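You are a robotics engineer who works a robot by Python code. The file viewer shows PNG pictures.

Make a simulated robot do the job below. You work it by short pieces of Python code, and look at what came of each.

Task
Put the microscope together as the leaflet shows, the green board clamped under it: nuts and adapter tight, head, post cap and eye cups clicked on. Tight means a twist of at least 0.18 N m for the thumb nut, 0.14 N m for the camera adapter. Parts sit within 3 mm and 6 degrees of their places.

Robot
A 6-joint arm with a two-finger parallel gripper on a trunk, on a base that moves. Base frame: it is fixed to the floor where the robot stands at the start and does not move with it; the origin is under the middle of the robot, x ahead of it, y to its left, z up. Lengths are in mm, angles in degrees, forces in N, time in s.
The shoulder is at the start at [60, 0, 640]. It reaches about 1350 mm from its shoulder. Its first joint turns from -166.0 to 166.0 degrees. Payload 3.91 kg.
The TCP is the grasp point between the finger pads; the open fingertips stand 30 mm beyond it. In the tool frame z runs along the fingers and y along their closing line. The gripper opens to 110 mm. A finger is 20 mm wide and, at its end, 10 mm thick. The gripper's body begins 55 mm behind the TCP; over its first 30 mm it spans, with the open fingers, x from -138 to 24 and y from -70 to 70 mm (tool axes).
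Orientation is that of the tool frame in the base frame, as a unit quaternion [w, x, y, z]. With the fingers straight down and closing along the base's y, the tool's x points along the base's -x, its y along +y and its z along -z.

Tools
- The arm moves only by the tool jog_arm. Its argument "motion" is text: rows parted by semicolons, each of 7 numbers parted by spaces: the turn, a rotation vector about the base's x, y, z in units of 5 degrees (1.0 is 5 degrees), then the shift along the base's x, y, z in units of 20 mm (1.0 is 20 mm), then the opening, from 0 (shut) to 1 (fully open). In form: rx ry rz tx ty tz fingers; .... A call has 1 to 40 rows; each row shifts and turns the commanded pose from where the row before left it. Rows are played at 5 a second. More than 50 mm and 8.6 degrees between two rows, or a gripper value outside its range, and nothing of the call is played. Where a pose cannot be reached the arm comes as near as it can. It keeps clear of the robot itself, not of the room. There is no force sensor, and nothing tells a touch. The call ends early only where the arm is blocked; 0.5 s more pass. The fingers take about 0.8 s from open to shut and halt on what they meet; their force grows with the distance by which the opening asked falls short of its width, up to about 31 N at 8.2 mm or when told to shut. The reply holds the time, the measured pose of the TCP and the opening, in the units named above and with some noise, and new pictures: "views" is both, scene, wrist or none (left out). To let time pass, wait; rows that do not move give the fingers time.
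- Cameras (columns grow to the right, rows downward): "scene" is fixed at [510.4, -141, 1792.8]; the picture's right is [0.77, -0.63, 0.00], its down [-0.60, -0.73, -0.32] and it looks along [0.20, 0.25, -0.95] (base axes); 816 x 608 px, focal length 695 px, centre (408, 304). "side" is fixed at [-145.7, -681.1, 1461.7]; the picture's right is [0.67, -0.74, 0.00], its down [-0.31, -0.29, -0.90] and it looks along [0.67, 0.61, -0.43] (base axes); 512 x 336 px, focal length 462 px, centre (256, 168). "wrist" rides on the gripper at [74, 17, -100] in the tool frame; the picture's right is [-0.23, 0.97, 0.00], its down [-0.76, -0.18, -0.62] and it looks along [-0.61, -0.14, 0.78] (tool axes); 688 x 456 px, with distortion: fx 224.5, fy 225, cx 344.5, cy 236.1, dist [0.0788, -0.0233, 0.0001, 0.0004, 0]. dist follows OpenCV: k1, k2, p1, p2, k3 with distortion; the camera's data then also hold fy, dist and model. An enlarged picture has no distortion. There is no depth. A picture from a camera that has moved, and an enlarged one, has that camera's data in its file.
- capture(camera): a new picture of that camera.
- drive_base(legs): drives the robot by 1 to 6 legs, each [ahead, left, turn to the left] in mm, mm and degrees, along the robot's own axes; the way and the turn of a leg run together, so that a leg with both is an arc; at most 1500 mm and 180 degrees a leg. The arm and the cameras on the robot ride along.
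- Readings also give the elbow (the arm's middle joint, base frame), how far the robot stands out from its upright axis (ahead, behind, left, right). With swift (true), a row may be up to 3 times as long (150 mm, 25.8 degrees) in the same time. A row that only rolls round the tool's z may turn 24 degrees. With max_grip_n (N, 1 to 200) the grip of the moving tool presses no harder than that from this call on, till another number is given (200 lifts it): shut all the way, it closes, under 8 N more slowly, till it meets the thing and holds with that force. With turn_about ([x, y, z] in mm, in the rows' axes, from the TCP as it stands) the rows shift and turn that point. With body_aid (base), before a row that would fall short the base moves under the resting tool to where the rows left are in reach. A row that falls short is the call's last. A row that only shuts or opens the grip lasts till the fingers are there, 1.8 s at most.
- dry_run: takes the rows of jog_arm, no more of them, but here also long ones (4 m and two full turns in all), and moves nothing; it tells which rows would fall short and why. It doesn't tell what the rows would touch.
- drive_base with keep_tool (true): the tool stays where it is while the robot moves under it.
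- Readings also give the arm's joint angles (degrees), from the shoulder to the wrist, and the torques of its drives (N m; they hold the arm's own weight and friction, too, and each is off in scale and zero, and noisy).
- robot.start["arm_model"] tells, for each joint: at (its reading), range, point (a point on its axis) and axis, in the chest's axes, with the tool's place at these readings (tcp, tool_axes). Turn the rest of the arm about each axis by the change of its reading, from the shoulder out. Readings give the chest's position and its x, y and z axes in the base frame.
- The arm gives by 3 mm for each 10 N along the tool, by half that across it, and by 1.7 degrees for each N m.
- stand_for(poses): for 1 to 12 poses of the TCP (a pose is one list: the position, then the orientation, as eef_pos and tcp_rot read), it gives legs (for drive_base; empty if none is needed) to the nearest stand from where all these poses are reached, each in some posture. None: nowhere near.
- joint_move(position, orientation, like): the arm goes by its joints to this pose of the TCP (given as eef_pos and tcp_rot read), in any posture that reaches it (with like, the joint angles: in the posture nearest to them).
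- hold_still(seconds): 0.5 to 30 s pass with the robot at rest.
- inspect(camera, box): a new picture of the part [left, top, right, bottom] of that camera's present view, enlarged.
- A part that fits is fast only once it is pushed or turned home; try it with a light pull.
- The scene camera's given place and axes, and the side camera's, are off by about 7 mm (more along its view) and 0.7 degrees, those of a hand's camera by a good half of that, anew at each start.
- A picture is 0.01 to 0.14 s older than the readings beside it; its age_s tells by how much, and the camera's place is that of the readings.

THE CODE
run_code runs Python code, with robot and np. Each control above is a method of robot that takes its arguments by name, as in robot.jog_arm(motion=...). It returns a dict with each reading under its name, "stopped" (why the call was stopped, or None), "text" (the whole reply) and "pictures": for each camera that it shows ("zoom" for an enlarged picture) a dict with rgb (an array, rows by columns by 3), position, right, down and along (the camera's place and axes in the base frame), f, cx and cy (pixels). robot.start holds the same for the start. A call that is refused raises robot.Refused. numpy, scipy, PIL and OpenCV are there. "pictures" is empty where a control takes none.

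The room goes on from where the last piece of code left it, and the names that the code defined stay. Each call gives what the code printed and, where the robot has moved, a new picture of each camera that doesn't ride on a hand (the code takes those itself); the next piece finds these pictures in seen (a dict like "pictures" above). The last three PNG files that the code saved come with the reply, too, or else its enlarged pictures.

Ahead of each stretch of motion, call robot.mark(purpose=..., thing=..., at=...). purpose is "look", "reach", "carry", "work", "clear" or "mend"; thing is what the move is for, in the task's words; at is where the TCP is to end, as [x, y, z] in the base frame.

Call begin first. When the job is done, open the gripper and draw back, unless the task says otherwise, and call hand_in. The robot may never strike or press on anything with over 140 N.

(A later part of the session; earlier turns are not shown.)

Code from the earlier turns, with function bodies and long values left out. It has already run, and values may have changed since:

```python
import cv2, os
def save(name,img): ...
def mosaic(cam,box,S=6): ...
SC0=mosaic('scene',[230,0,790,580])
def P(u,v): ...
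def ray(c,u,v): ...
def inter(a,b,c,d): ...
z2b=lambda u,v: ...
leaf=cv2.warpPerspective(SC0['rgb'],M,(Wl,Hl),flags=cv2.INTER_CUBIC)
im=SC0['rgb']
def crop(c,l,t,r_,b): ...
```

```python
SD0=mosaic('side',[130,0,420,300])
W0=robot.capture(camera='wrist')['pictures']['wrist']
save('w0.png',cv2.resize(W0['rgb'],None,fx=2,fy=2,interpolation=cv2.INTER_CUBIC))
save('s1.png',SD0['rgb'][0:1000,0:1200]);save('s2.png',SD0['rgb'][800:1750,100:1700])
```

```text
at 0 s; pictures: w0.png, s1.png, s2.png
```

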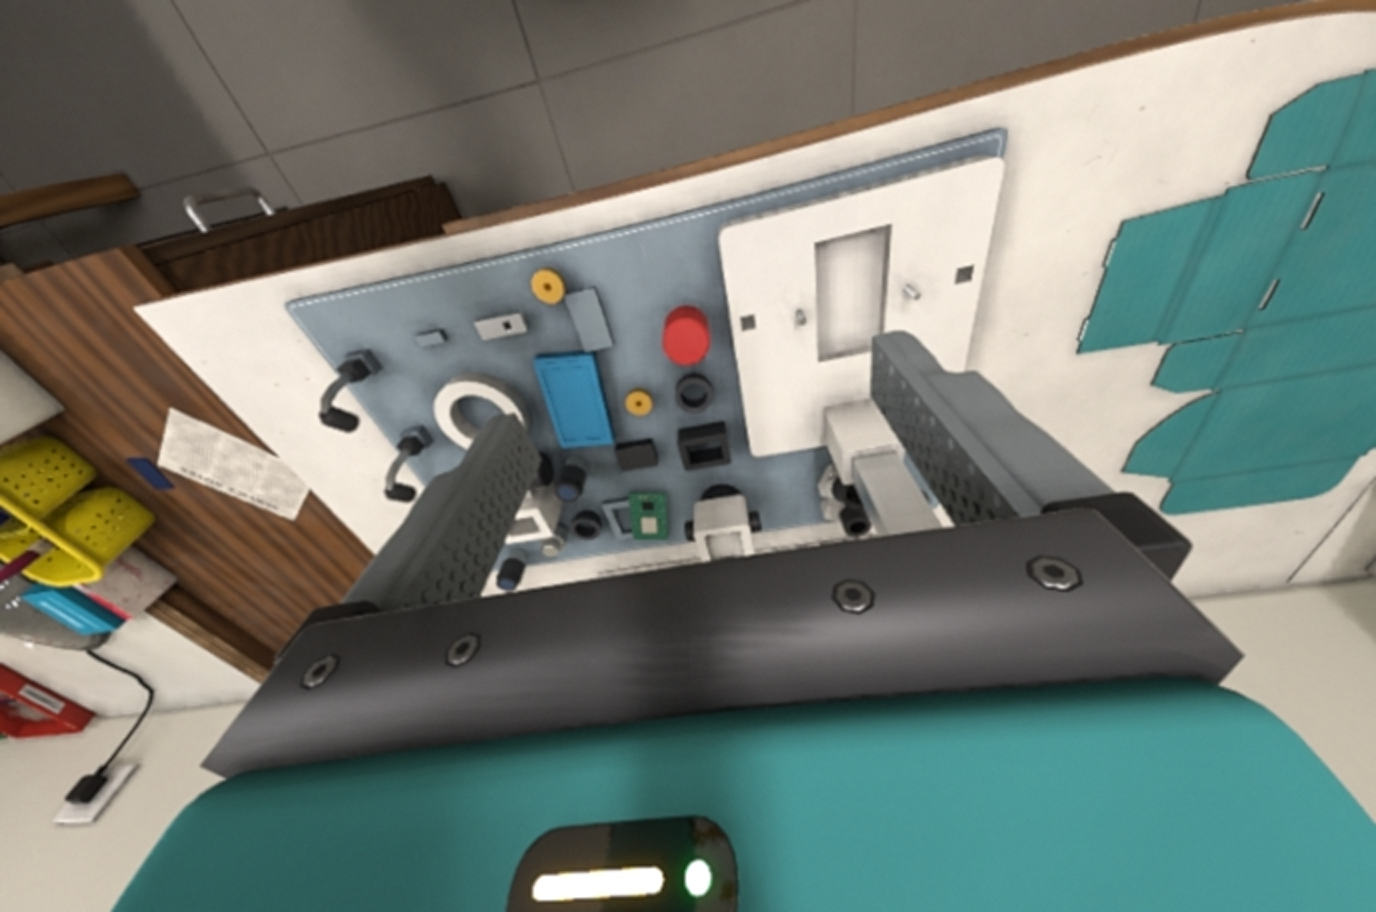

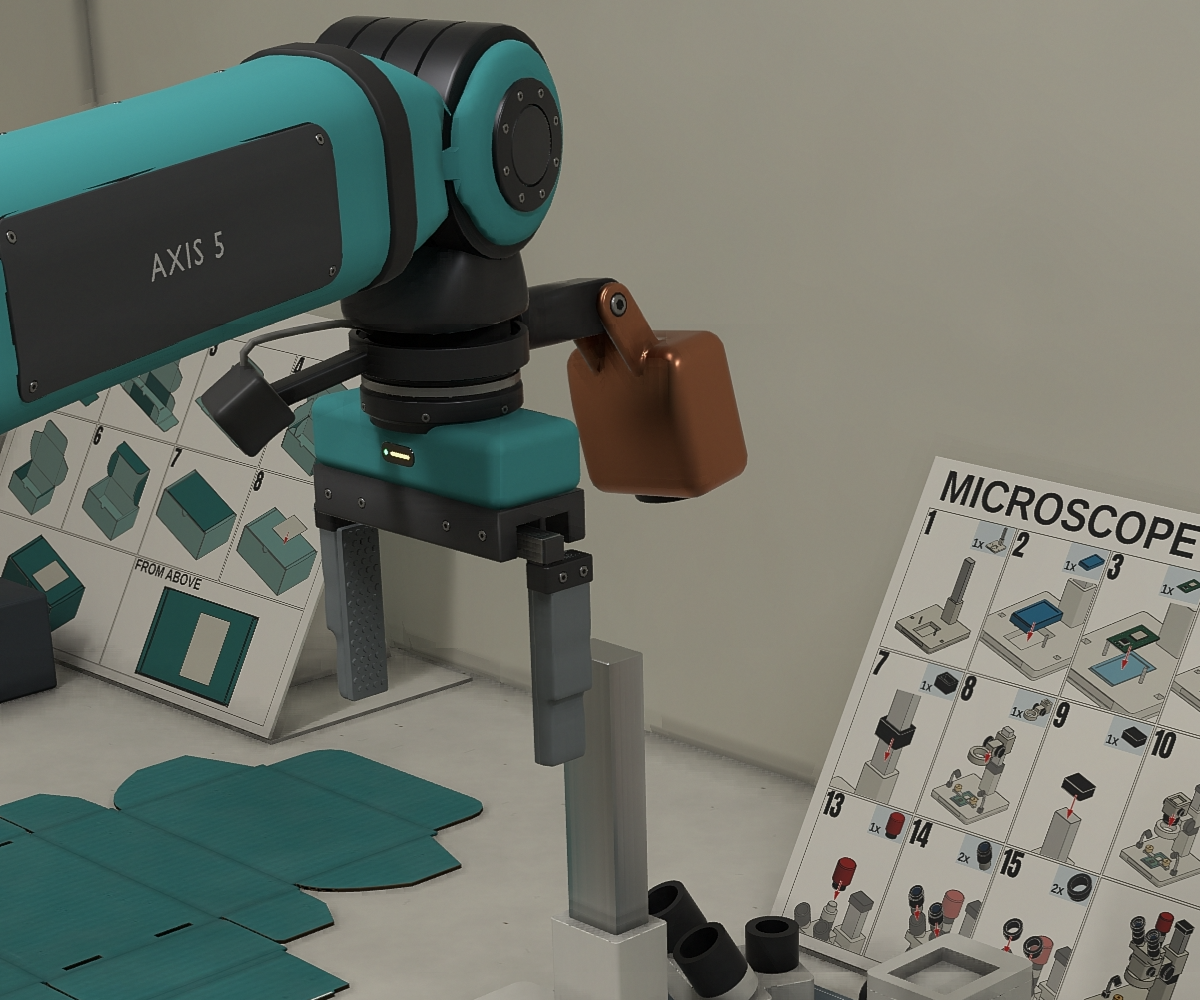

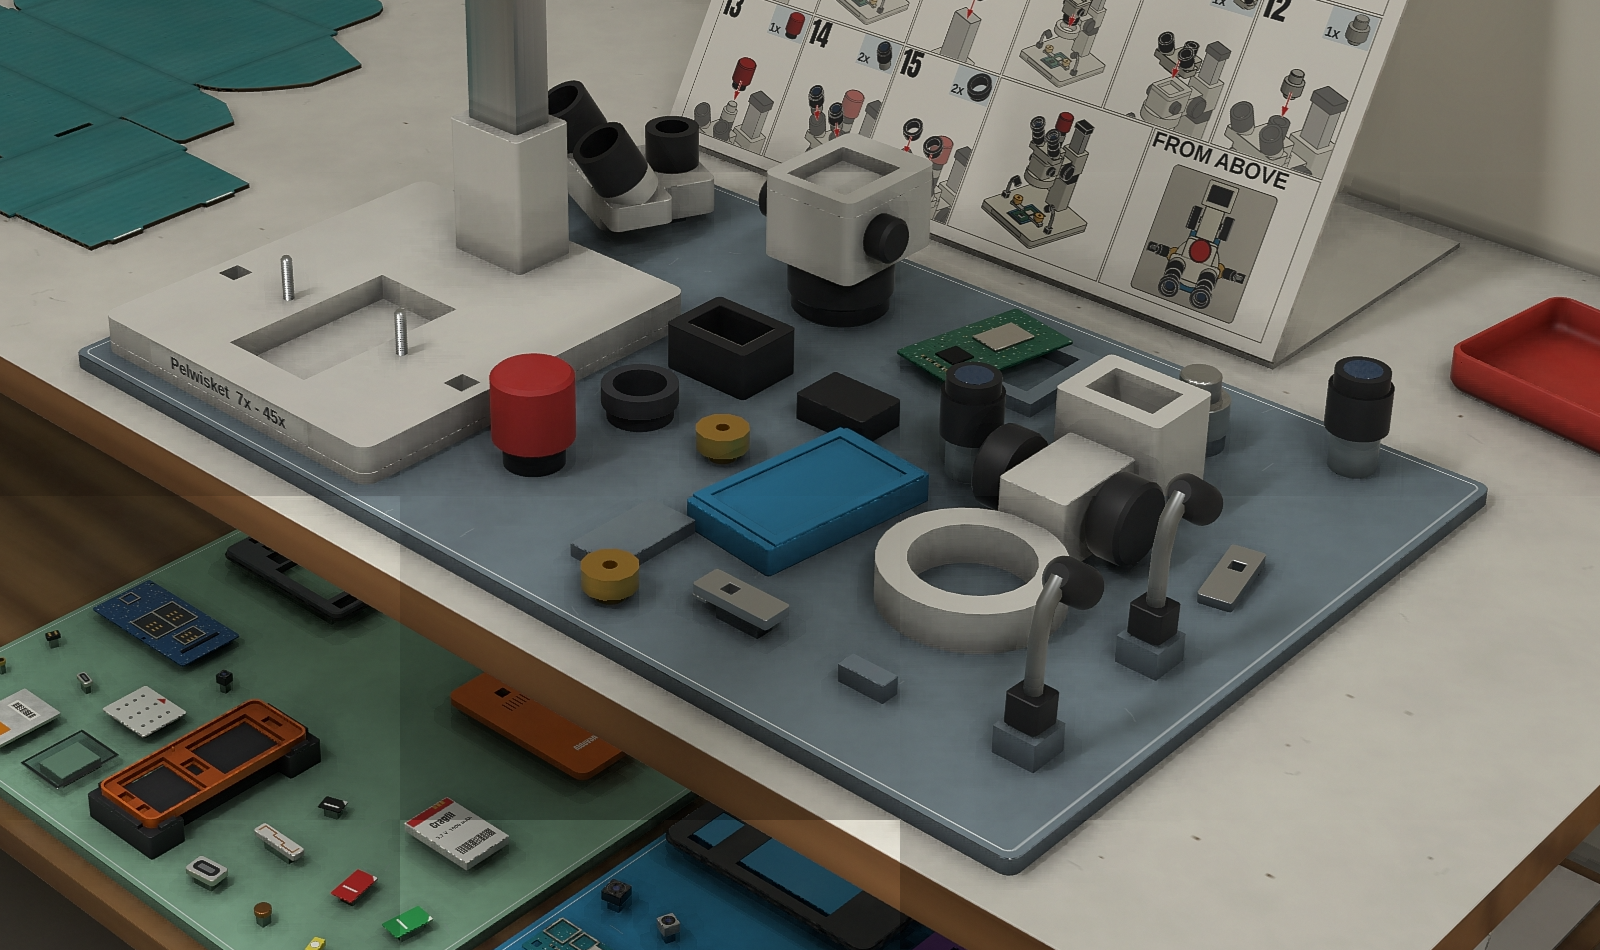

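```python
WZ=[]
for box in ([340,60,512,240],[230,120,380,290],[130,130,290,290]):
    z=robot.inspect(camera='wrist',box=box)['pictures']['zoom']
    print({a:(b if a!='rgb' else b.shape) for a,b in z.items()})
    WZ.append(z)
```

```text
{'position': array([ 502.2,  163.6, 1200.5]), 'right': array([ 2.271e-01,  9.739e-01, -7.000e-04]), 'down': array([ 0.7621, -0.1772,  0.6228]), 'along': array([ 0.6064, -0.1418, -0.7825]), 'f': 585.9, 'cx': 138.7, 'cy': 442.1, 'age_s': 0.048, 'rgb': (452, 688, 3)}
{'position': array([ 502.2,  163.6, 1200.5]), 'right': array([ 2.271e-01,  9.739e-01, -7.000e-04]), 'down': array([ 0.7621, -0.1772,  0.6228]), 'along': array([ 0.6064, -0.1418, -0.7825]), 'f': 608.1, 'cx': 448.2, 'cy': 307.4, 'age_s': 0.048, 'rgb': (452, 688, 3)}
{'position': array([ 502.2,  163.6, 1200.5]), 'right': array([ 2.271e-01,  9.739e-01, -7.000e-04]), 'down': array([ 0.7621, -0.1772,  0.6228]), 'along': array([ 0.6064, -0.1418, -0.7825]), 'f': 645.8, 'cx': 715.0, 'cy': 298.7, 'age_s': 0.048, 'rgb': (452, 688, 3)}
at 0 s; pictures: 058_zoom.png, 059_zoom.png, 060_zoom.png
```

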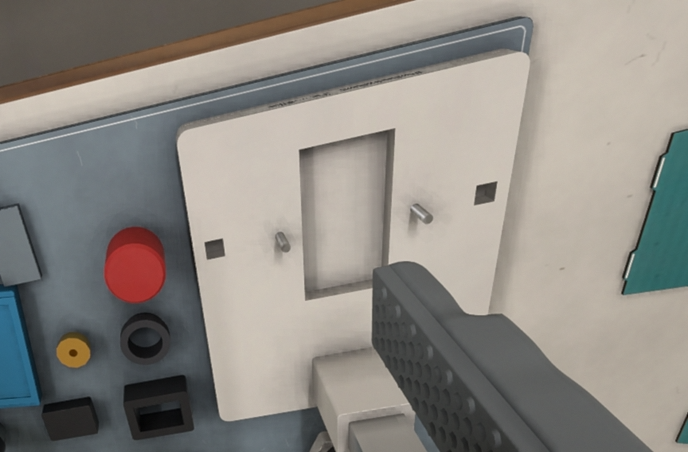

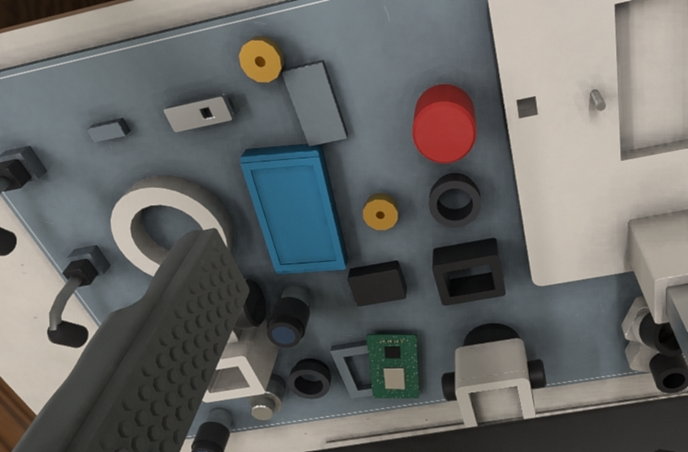

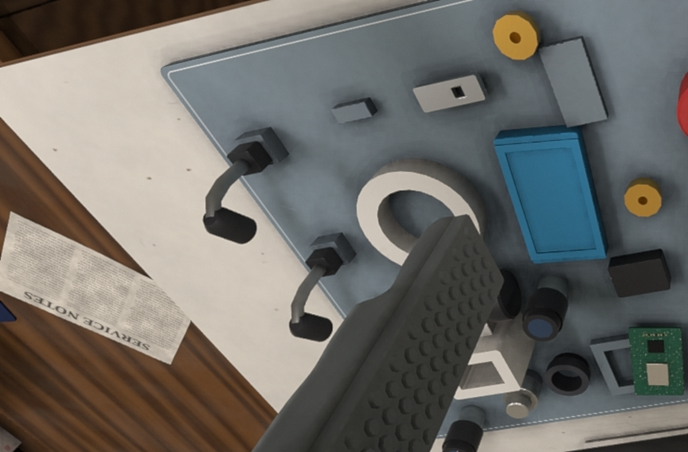

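```python
from scipy.spatial.transform import Rotation as Rot
from scipy.optimize import least_squares
for i in range(4):
    r=robot.capture(camera='wrist'); print(r.keys() if i==0 else '', r['text'][:200], r['pictures']['wrist']['position'],r['pictures']['wrist']['right'])
r=robot.hold_still(seconds=0.5); print(r['text'])
r=robot.hold_still(seconds=0.5); print(r['text'])
r=robot.capture(camera='wrist');print(r['pictures']['wrist']['position'],r['pictures']['wrist']['right'],r['pictures']['wrist']['down'])
```

```text
dict_keys(['stopped', 'text', 'taken', 'pictures']) taken [ 502.2  163.6 1200.5] [ 2.271e-01  9.739e-01 -7.000e-04]
 taken [ 502.2  163.6 1200.5] [ 2.271e-01  9.739e-01 -7.000e-04]
 taken [ 502.2  163.6 1200.5] [ 2.271e-01  9.739e-01 -7.000e-04]
 taken [ 502.2  163.6 1200.5] [ 2.271e-01  9.739e-01 -7.000e-04]
time_s: 0.5
eef_pos: [575.2, 146.1, 1099.3]
tcp_rot: [-0.001, 0.0, 1.0, 0.0]
finger_gap: 109.8
joint angles: [-15.9, -5.6, 0.0, 92.9, 0.0, 92.7, 15.9]
joint torques: [0.13, -21.68, -0.55, -21.19, 0.0, -0.37, -0.14]
elbow: [51.3, -3.6, 1234.9]
robot x, y, heading: [-2.1, -1.9, 0.2]
stands out: [715.0, 305.0, 305.0, 305.0]
chest position: [61.9, 0.7, 640.4]
chest axes: [[1.0, 0.0, -0.0025], [0.0, 1.0, -0.0004], [0.0025, 0.0004, 1.0]]
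time_s: 1.0
eef_pos: [575.2, 146.1, 1099.4]
tcp_rot: [-0.001, 0.0, 1.0, 0.0]
finger_gap: 109.8
joint angles: [-15.9, -5.6, 0.0, 92.9, 0.0, 92.7, 15.9]
joint torques: [0.73, -21.3, -0.24, -20.19, 0.03, -0.39, -0.11]
elbow: [51.3, -3.6, 1234.9]
robot x, y, heading: [-2.1, -1.9, 0.2]
stands out: [715.0, 305.0, 305.0, 305.0]
chest position: [61.9, 0.7, 640.4]
chest axes: [[1.0, 0.0, -0.0025], [0.0, 1.0, -0.0004], [0.0025, 0.0004, 1.0]]
[ 502.   164.  1200.4] [ 0.2271  0.9739 -0.0014] [ 0.7627 -0.1769  0.6221]
at 1 s; pictures: scene, side
```

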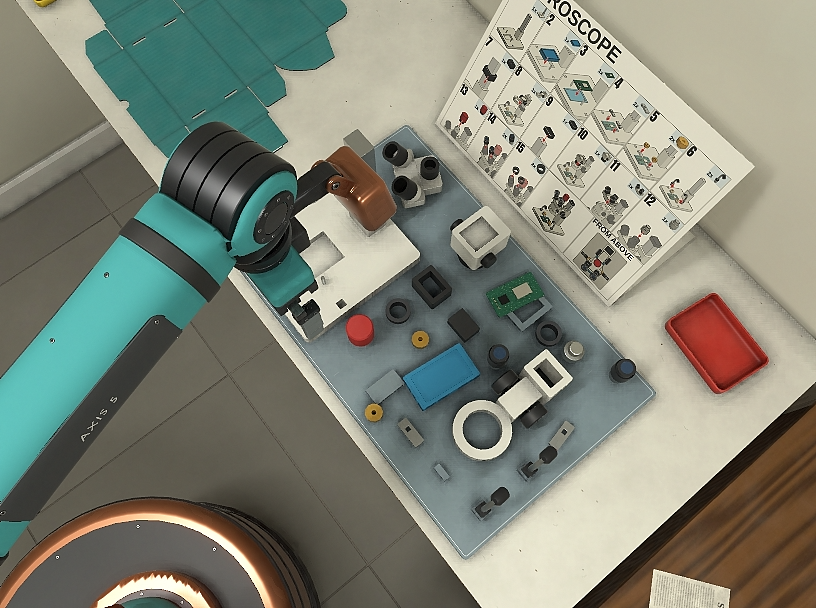

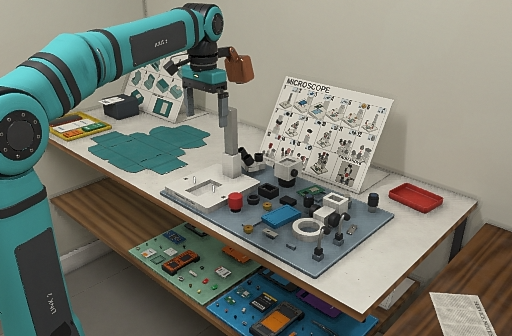

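```python
lib=r'''
import cv2, os, glob
from PIL import Image
from scipy.spatial.transform import Rotation as Rot
from scipy.optimize import least_squares
A=np.array
BASE={k:{a:b for a,b in v.items() if a!='rgb'} for k,v in robot.start['pictures'].items()}
SIZE={k:v['rgb'].shape[:2] for k,v in robot.start['pictures'].items()}
if 'CORR' not in globals(): CORR={k:np.zeros(6) for k in BASE}
def save(name,img): Image.fromarray(np.ascontiguousarray(img)).save(name)
def orth(M):
    U,_,Vt=np.linalg.svd(M); return U@Vt
def camR(c): return orth(np.stack([c['right'],c['down'],c['along']],1))
def pose(c,corr=None):
    k=(CORR if corr is None else corr)[c['name']]
    R=camR(c)
    return c['position']+R@k[:3], R@Rot.from_rotvec(np.radians(k[3:])).as_matrix()
def proj(c,X,corr=None):
    p,R=pose(c,corr); Y=(np.asarray(X,float)-p)@R
    return np.stack([c['cx']+c['f']*Y[...,0]/Y[...,2],c['cy']+c['f']*Y[...,1]/Y[...,2]],-1)
def ray(c,uv,corr=None):
    p,R=pose(c,corr); uv=np.asarray(uv,float)
    d=np.stack([(uv[...,0]-c['cx'])/c['f'],(uv[...,1]-c['cy'])/c['f'],np.ones(uv.shape[:-1])],-1)@R.T
    return p,d/np.linalg.norm(d,axis=-1,keepdims=True)
def onz(c,uv,z,corr=None):
    p,d=ray(c,uv,corr); return p+d*((z-p[2])/d[...,2])[...,None]
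def tri(obs,corr=None):
    M=np.zeros((3,3));b=np.zeros(3)
    for c,uv in obs:
        p,d=ray(c,uv,corr);Q=np.eye(3)-np.outer(d,d);M+=Q;b+=Q@p
    X=np.linalg.solve(M,b)
    e=[]
    for c,uv in obs:
        p,d=ray(c,uv,corr);e.append(np.linalg.norm(np.cross(X-p,d)))
    return X,np.round(e,2)
def _dist(cam,x,y):
    b=BASE[cam]
    if 'dist' in b:
        k=b['dist'];r2=x*x+y*y;s=1+k[0]*r2+k[1]*r2*r2
        return b['cx']+b['f']*x*s,b['cy']+b['fy']*y*s
    return b['cx']+b['f']*x,b['cy']+b['f']*y
def grab(cam,x0,y0,x1,y1,S=6.0):
    """normalised window -> pinhole view at S times"""
    b=BASE[cam];H,W=SIZE[cam];F=b['f']*S
    w=int((x1-x0)*F);h=int((y1-y0)*F)
    out=np.zeros((h,w,3),np.float32);done=np.zeros((h,w),bool)
    cx=-x0*F;cy=-y0*F
    tw,th=W/S,H/S
    sw,sh=(tw*0.88/b['f'],th*0.88/b['f']) if cam=='wrist' else (tw*0.95/b['f'],th*0.95/b['f'])
    nx=max(1,int(np.ceil((x1-x0)/sw)));ny=max(1,int(np.ceil((y1-y0)/sh)))
    z=None
    for j in range(ny):
        for i in range(nx):
            u,v=_dist(cam,x0+(x1-x0)*(i+.5)/nx,y0+(y1-y0)*(j+.5)/ny)
            if u<-tw/2 or u>W+tw/2 or v<-th/2 or v>H+th/2: continue
            l=min(max(u-tw/2,0),W-tw);t=min(max(v-th/2,0),H-th)
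            z=robot.inspect(camera=cam,box=[float(l),float(t),float(l+tw),float(t+th)])['pictures']['zoom']
            s=F/z['f']
            M=np.array([[s,0,cx-s*z['cx']+0.5*s-0.5],[0,s,cy-s*z['cy']+0.5*s-0.5]])
            wv=cv2.warpAffine(z['rgb'],M,(w,h),flags=cv2.INTER_CUBIC,borderMode=cv2.BORDER_REPLICATE).astype(np.float32)
            m=cv2.warpAffine(np.ones(z['rgb'].shape[:2],np.uint8),M,(w,h),flags=cv2.INTER_NEAREST)>0
            ov=m&done
            if ov.sum()>500:
                g=out[ov].mean()/max(wv[ov].mean(),1); wv*=g
            n=m&~done; out[n]=wv[n]; done|=m
    c=dict(name=cam,position=z['position'],right=z['right'],down=z['down'],along=z['along'],f=F,cx=cx,cy=cy,rgb=np.clip(out,0,255).astype(np.uint8))
    return c
def now(cam):
    c=dict(robot.capture(camera=cam)['pictures'][cam]);c['name']=cam;return c
def shot(cam,X,rad,S=6.0):
    """view round world point(s) X with margin rad (mm)"""
    c=now(cam) if cam=='wrist' else dict(BASE[cam],name=cam)
    p,R=pose(c);Y=(np.atleast_2d(np.asarray(X,float))-p)@R
    x=Y[:,0]/Y[:,2];y=Y[:,1]/Y[:,2];m=rad/Y[:,2]
    return grab(cam,(x-m).min(),(y-m).min(),(x+m).max(),(y+m).max(),S)
def sub(c,l,t,r,b,k=1.0):
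    l,t,r,b=[int(round(a)) for a in (l,t,r,b)]
    H,W=c['rgb'].shape[:2]
    im=cv2.warpAffine(c['rgb'],np.array([[k,0,-l*k+0.5*k-0.5],[0,k,-t*k+0.5*k-0.5]]),(int((r-l)*k),int((b-t)*k)),flags=cv2.INTER_CUBIC)
    d=dict(c);d.update(rgb=im,f=c['f']*k,cx=(c['cx']-l)*k,cy=(c['cy']-t)*k);return d
def around(c,X,rad,px=None):
    X=np.atleast_2d(np.asarray(X,float));uv=proj(c,X);p,R=pose(c);m=rad*c['f']/((X-p)@R)[:,2].mean()
    l,t=uv.min(0)-m;r,b=uv.max(0)+m
    return sub(c,l,t,r,b,1.0 if px is None else px/max(r-l,b-t))
def gam(im,g=0.6): return (255*(im/255.)**g).astype(np.uint8)
def hcat(ims):
    h=max(i.shape[0] for i in ims)
    return np.concatenate([np.pad(i,((0,h-i.shape[0]),(0,4),(0,0))) for i in ims],1)
def vcat(ims):
    w=max(i.shape[1] for i in ims)
    return np.concatenate([np.pad(i,((0,4),(0,w-i.shape[1]),(0,0))) for i in ims],0)
def draw(c,lines,col=(255,0,255),im=None,g=1.0):
    im=(gam(c['rgb'],g) if im is None else im).copy()
    for L in lines:
        uv=(proj(c,np.asarray(L,float))-0.5)
        if uv.ndim==1: cv2.drawMarker(im,tuple(int(round(a)) for a in uv),col,cv2.MARKER_CROSS,9,1)
        else: cv2.polylines(im,[np.round(uv*16).astype(np.int32)],False,col,1,cv2.LINE_AA,4)
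    return im
def ortho(c,z,x0,x1,y0,y1,k=5.0,grid=10,g=0.7):
    """view from above of plane z; picture right=-y, up=+x"""
    ys=y1-(np.arange(int((y1-y0)*k))+.5)/k; xs=x1-(np.arange(int((x1-x0)*k))+.5)/k
    Y,X=np.meshgrid(ys,xs);uv=proj(c,np.stack([X,Y,np.full_like(X,z)],-1))-0.5
    im=gam(cv2.remap(c['rgb'],uv[...,0].astype(np.float32),uv[...,1].astype(np.float32),cv2.INTER_CUBIC),g)
    if grid:
        for x in np.arange(np.ceil(x0/grid)*grid,x1,grid):
            for y in np.arange(np.ceil(y0/grid)*grid,y1,grid):
                cv2.drawMarker(im,(int((y1-y)*k),int((x1-x)*k)),(255,255,0),cv2.MARKER_CROSS,5,1)
            cv2.putText(im,'%d'%x,(0,int((x1-x)*k)+4),0,0.4,(255,0,255),1,cv2.LINE_AA)
        for y in np.arange(np.ceil(y0/grid)*grid,y1,grid):
            cv2.putText(im,'%d'%y,(int((y1-y)*k)-12,10),0,0.4,(255,0,255),1,cv2.LINE_AA)
    return im
'''
open('lib.py','w').write(lib);exec(lib)
SC0['name']='scene';SD0['name']='side'
WR0=grab('wrist',-0.95,-0.8,0.8,0.3)
print(WR0['rgb'].shape)
save('w1.png',WR0['rgb'][:,:1300]);save('w2.png',WR0['rgb'][:,1100:])
```

```text
(1481, 2357, 3)
at 1 s; pictures: w1.png, w2.png
```

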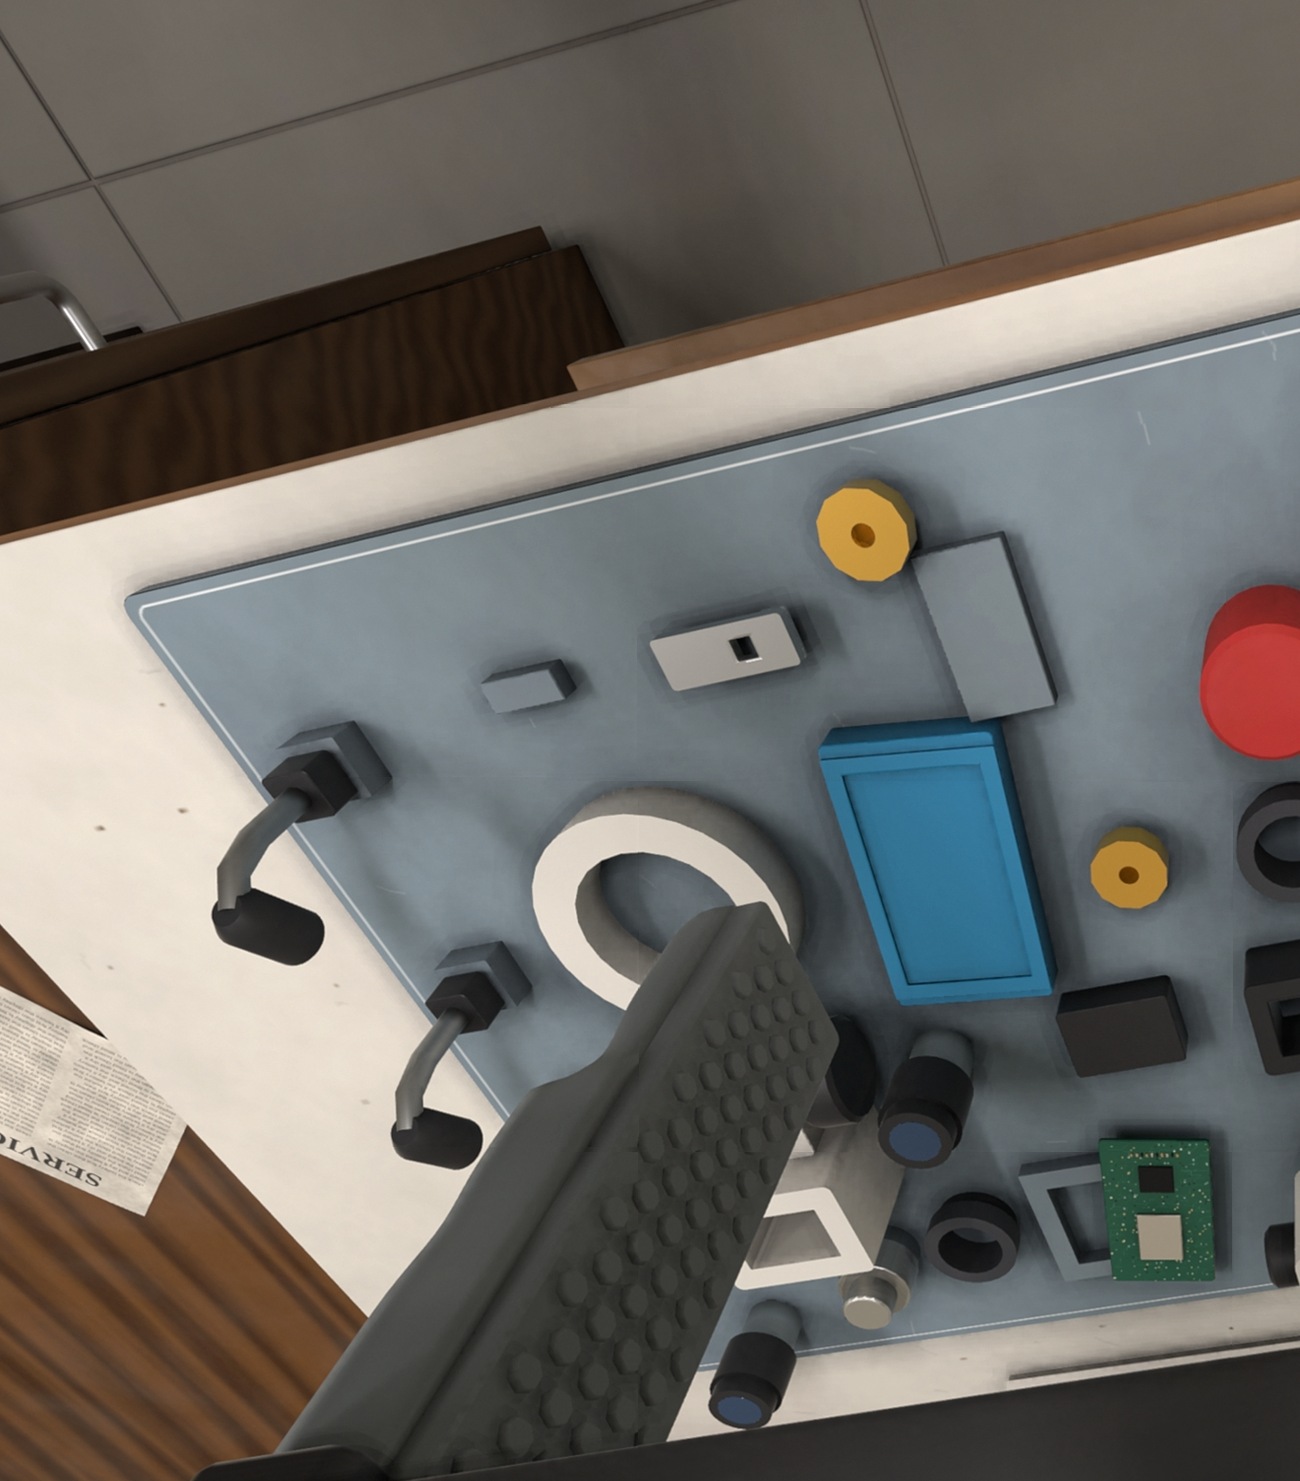

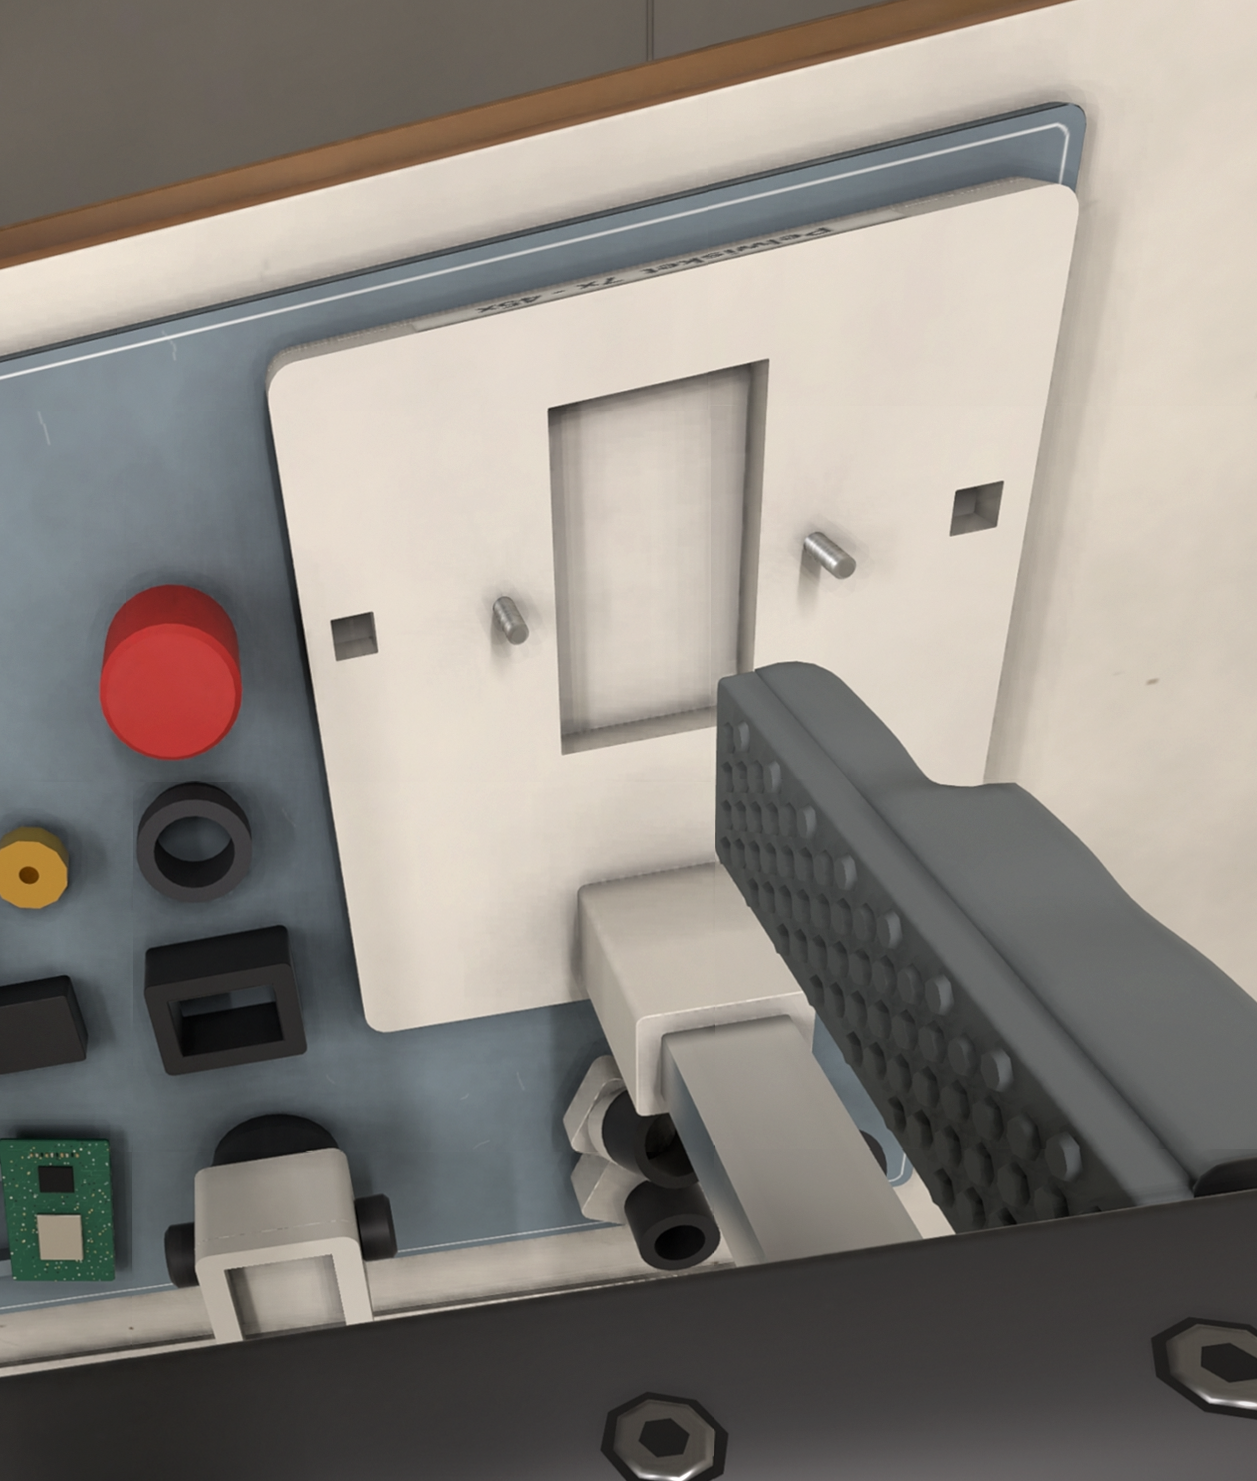

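```python
PTS={
'nutA':[(SC0,(863,2475)),(SD0,(710,1365)),(WR0,(862,535))],
'nutB':[(SC0,(1142,2035)),(SD0,(822,1227)),(WR0,(1128,875))],
'cl1':[(SC0,(1067,2571)),(SD0,(830,1389)),(WR0,(744,648))],
'sockR':[(SC0,(668,1824)),(SD0,(562,1183)),(WR0,(1454,636))],
'pkFR':[(SC0,(689,1542)),(SD0,(556,1109)),(WR0,(1662,754))],
'pkFL':[(SC0,(560,1386)),(SD0,(483,1075))],
'ep1':[(SC0,(1618,2118)),(SD0,(1074,1174)),(WR0,(914,1140))],
'ep2':[(SC0,(2381,2205)),(SD0,(1462,1169)),(WR0,(739,1409))],
'adp':[(SC0,(2077,2088)),(SD0,(1301,1174)),(WR0,(868,1307))],
'shield':[(SC0,(1753,1744)),(SD0,(1104,1136)),(WR0,(1160,1237))],
'matNR':[(SC0,(1416,3336)),(SD0,(1112,1658)),(WR0,(143,608))],
'matFR':[(SC0,(2538,2360)),(SD0,(1578,1290))],
'postFR':[(SC0,(865,886)),(SD0,(643,654))],
'zbFL':[(SC0,(1511,1296)),(SD0,(943,947))],
'zbFR':[(SC0,(1613,1406)),(SD0,(1001,968))],
'zbNL':[(SC0,(1374,1398)),(SD0,(887,971)),(WR0,(1434,1254))],
'zbNR':[(SC0,(1476,1510)),(WR0,(1326,1270))],
'sockL':[(SD0,(336,1072)),(WR0,(2076,508))],
'pkNL':[(SD0,(331,1143)),(WR0,(1869,359))],
'red':[(SC0,(778,1965)),(SD0,(632,1173)),(WR0,(1271,690))],
'floor':[(SC0,(831,3388)),(WR0,(93,181))],
'cl2':[(SC0,(2007,2591)),(SD0,(1338,1366))],
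}
names=list(PTS);cams=['scene','side','wrist']
SIG={'scene':A([5,5,8,.5,.5,.5]),'side':A([5,5,8,.5,.5,.5]),'wrist':A([2.5,2.5,4,.3,.3,.3])}
def res(p):
    corr={c:p[6*i:6*i+6] for i,c in enumerate(cams)}
    X=p[18:].reshape(-1,3);o=[]
    for n,x in zip(names,X):
        for c,uv in PTS[n]: o+=list((proj(c,x,corr)-uv)/1.0)
    for c in cams:o+=list(corr[c]/SIG[c])
    return A(o)
p0=np.r_[np.zeros(18),np.concatenate([tri(PTS[n])[0] for n in names])]
s=least_squares(res,p0,loss='soft_l1')
for i,c in enumerate(cams): CORR[c]=s.x[6*i:6*i+6];print(c,CORR[c].round(2))
for n in names:
    X,e=tri(PTS[n]);print(n,X.round(1),e)
```

```text
scene [ 4.18  3.65 -6.33  0.66  0.18  0.18]
side [-2.48 -1.85  3.19 -0.33 -0.11  0.04]
wrist [ 0.44 -0.42  0.78 -0.04  0.04 -0.24]
nutA [589.5  22.1 806.9] [0.02 0.16 0.15]
nutB [710.7  63.6 807.6] [0.11 0.37 0.27]
cl1 [612.6 -26.4 804.9] [0.21 0.16 0.2 ]
sockR [653.7 180.6 810.8] [0.09 0.1  0.18]
pkFR [704.7 237.9 811.1] [0.02 0.05 0.07]
pkFL [705.9 294.1 810.7] [0.15 0.15]
ep1 [777.  -31.4 844. ] [0.21 0.13 0.25]
ep2 [ 901.  -161.1  844.3] [0.34 0.24 0.24]
adp [871.6 -94.3 827.9] [0.56 0.81 1.29]
shield [881.5  24.9 802.3] [0.15 0.12 0.15]
matNR [ 565.2 -208.9  788. ] [0.28 0.26 0.33]
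matFR [ 925.5 -213.9  789.9] [0.05 0.05]
postFR [ 782.5  247.1 1030.8] [0.23 0.23]
zbFL [890.2 138.3 869.3] [0. 0.]
zbFR [889.8 100.  869.2] [0.12 0.12]
zbNL [845.9 139.2 870.2] [0.56 0.21 0.47]
zbNR [845.7 100.9 869.6] [0.42 0.42]
sockL [656.4 352.5 811.1] [0.02 0.02]
pkNL [606.  296.  809.8] [0.03 0.03]
red [647.8 126.9 838.1] [0.66 0.51 0.88]
floor [ 462.7 -133.1  798.5] [6.43 6.43]
cl2 [ 783.8 -171.9  797.8] [0.13 0.13]
at 1 s; pictures: none, as the robot has not moved
```

```python
del PTS['floor']
save('o1.png',ortho(SC0,803,550,940,-230,110,k=4.5,grid=20))
save('o2.png',ortho(SC0,811,550,940,60,390,k=4.5,grid=20))
```

```text
at 1 s; pictures: o1.png, o2.png
```

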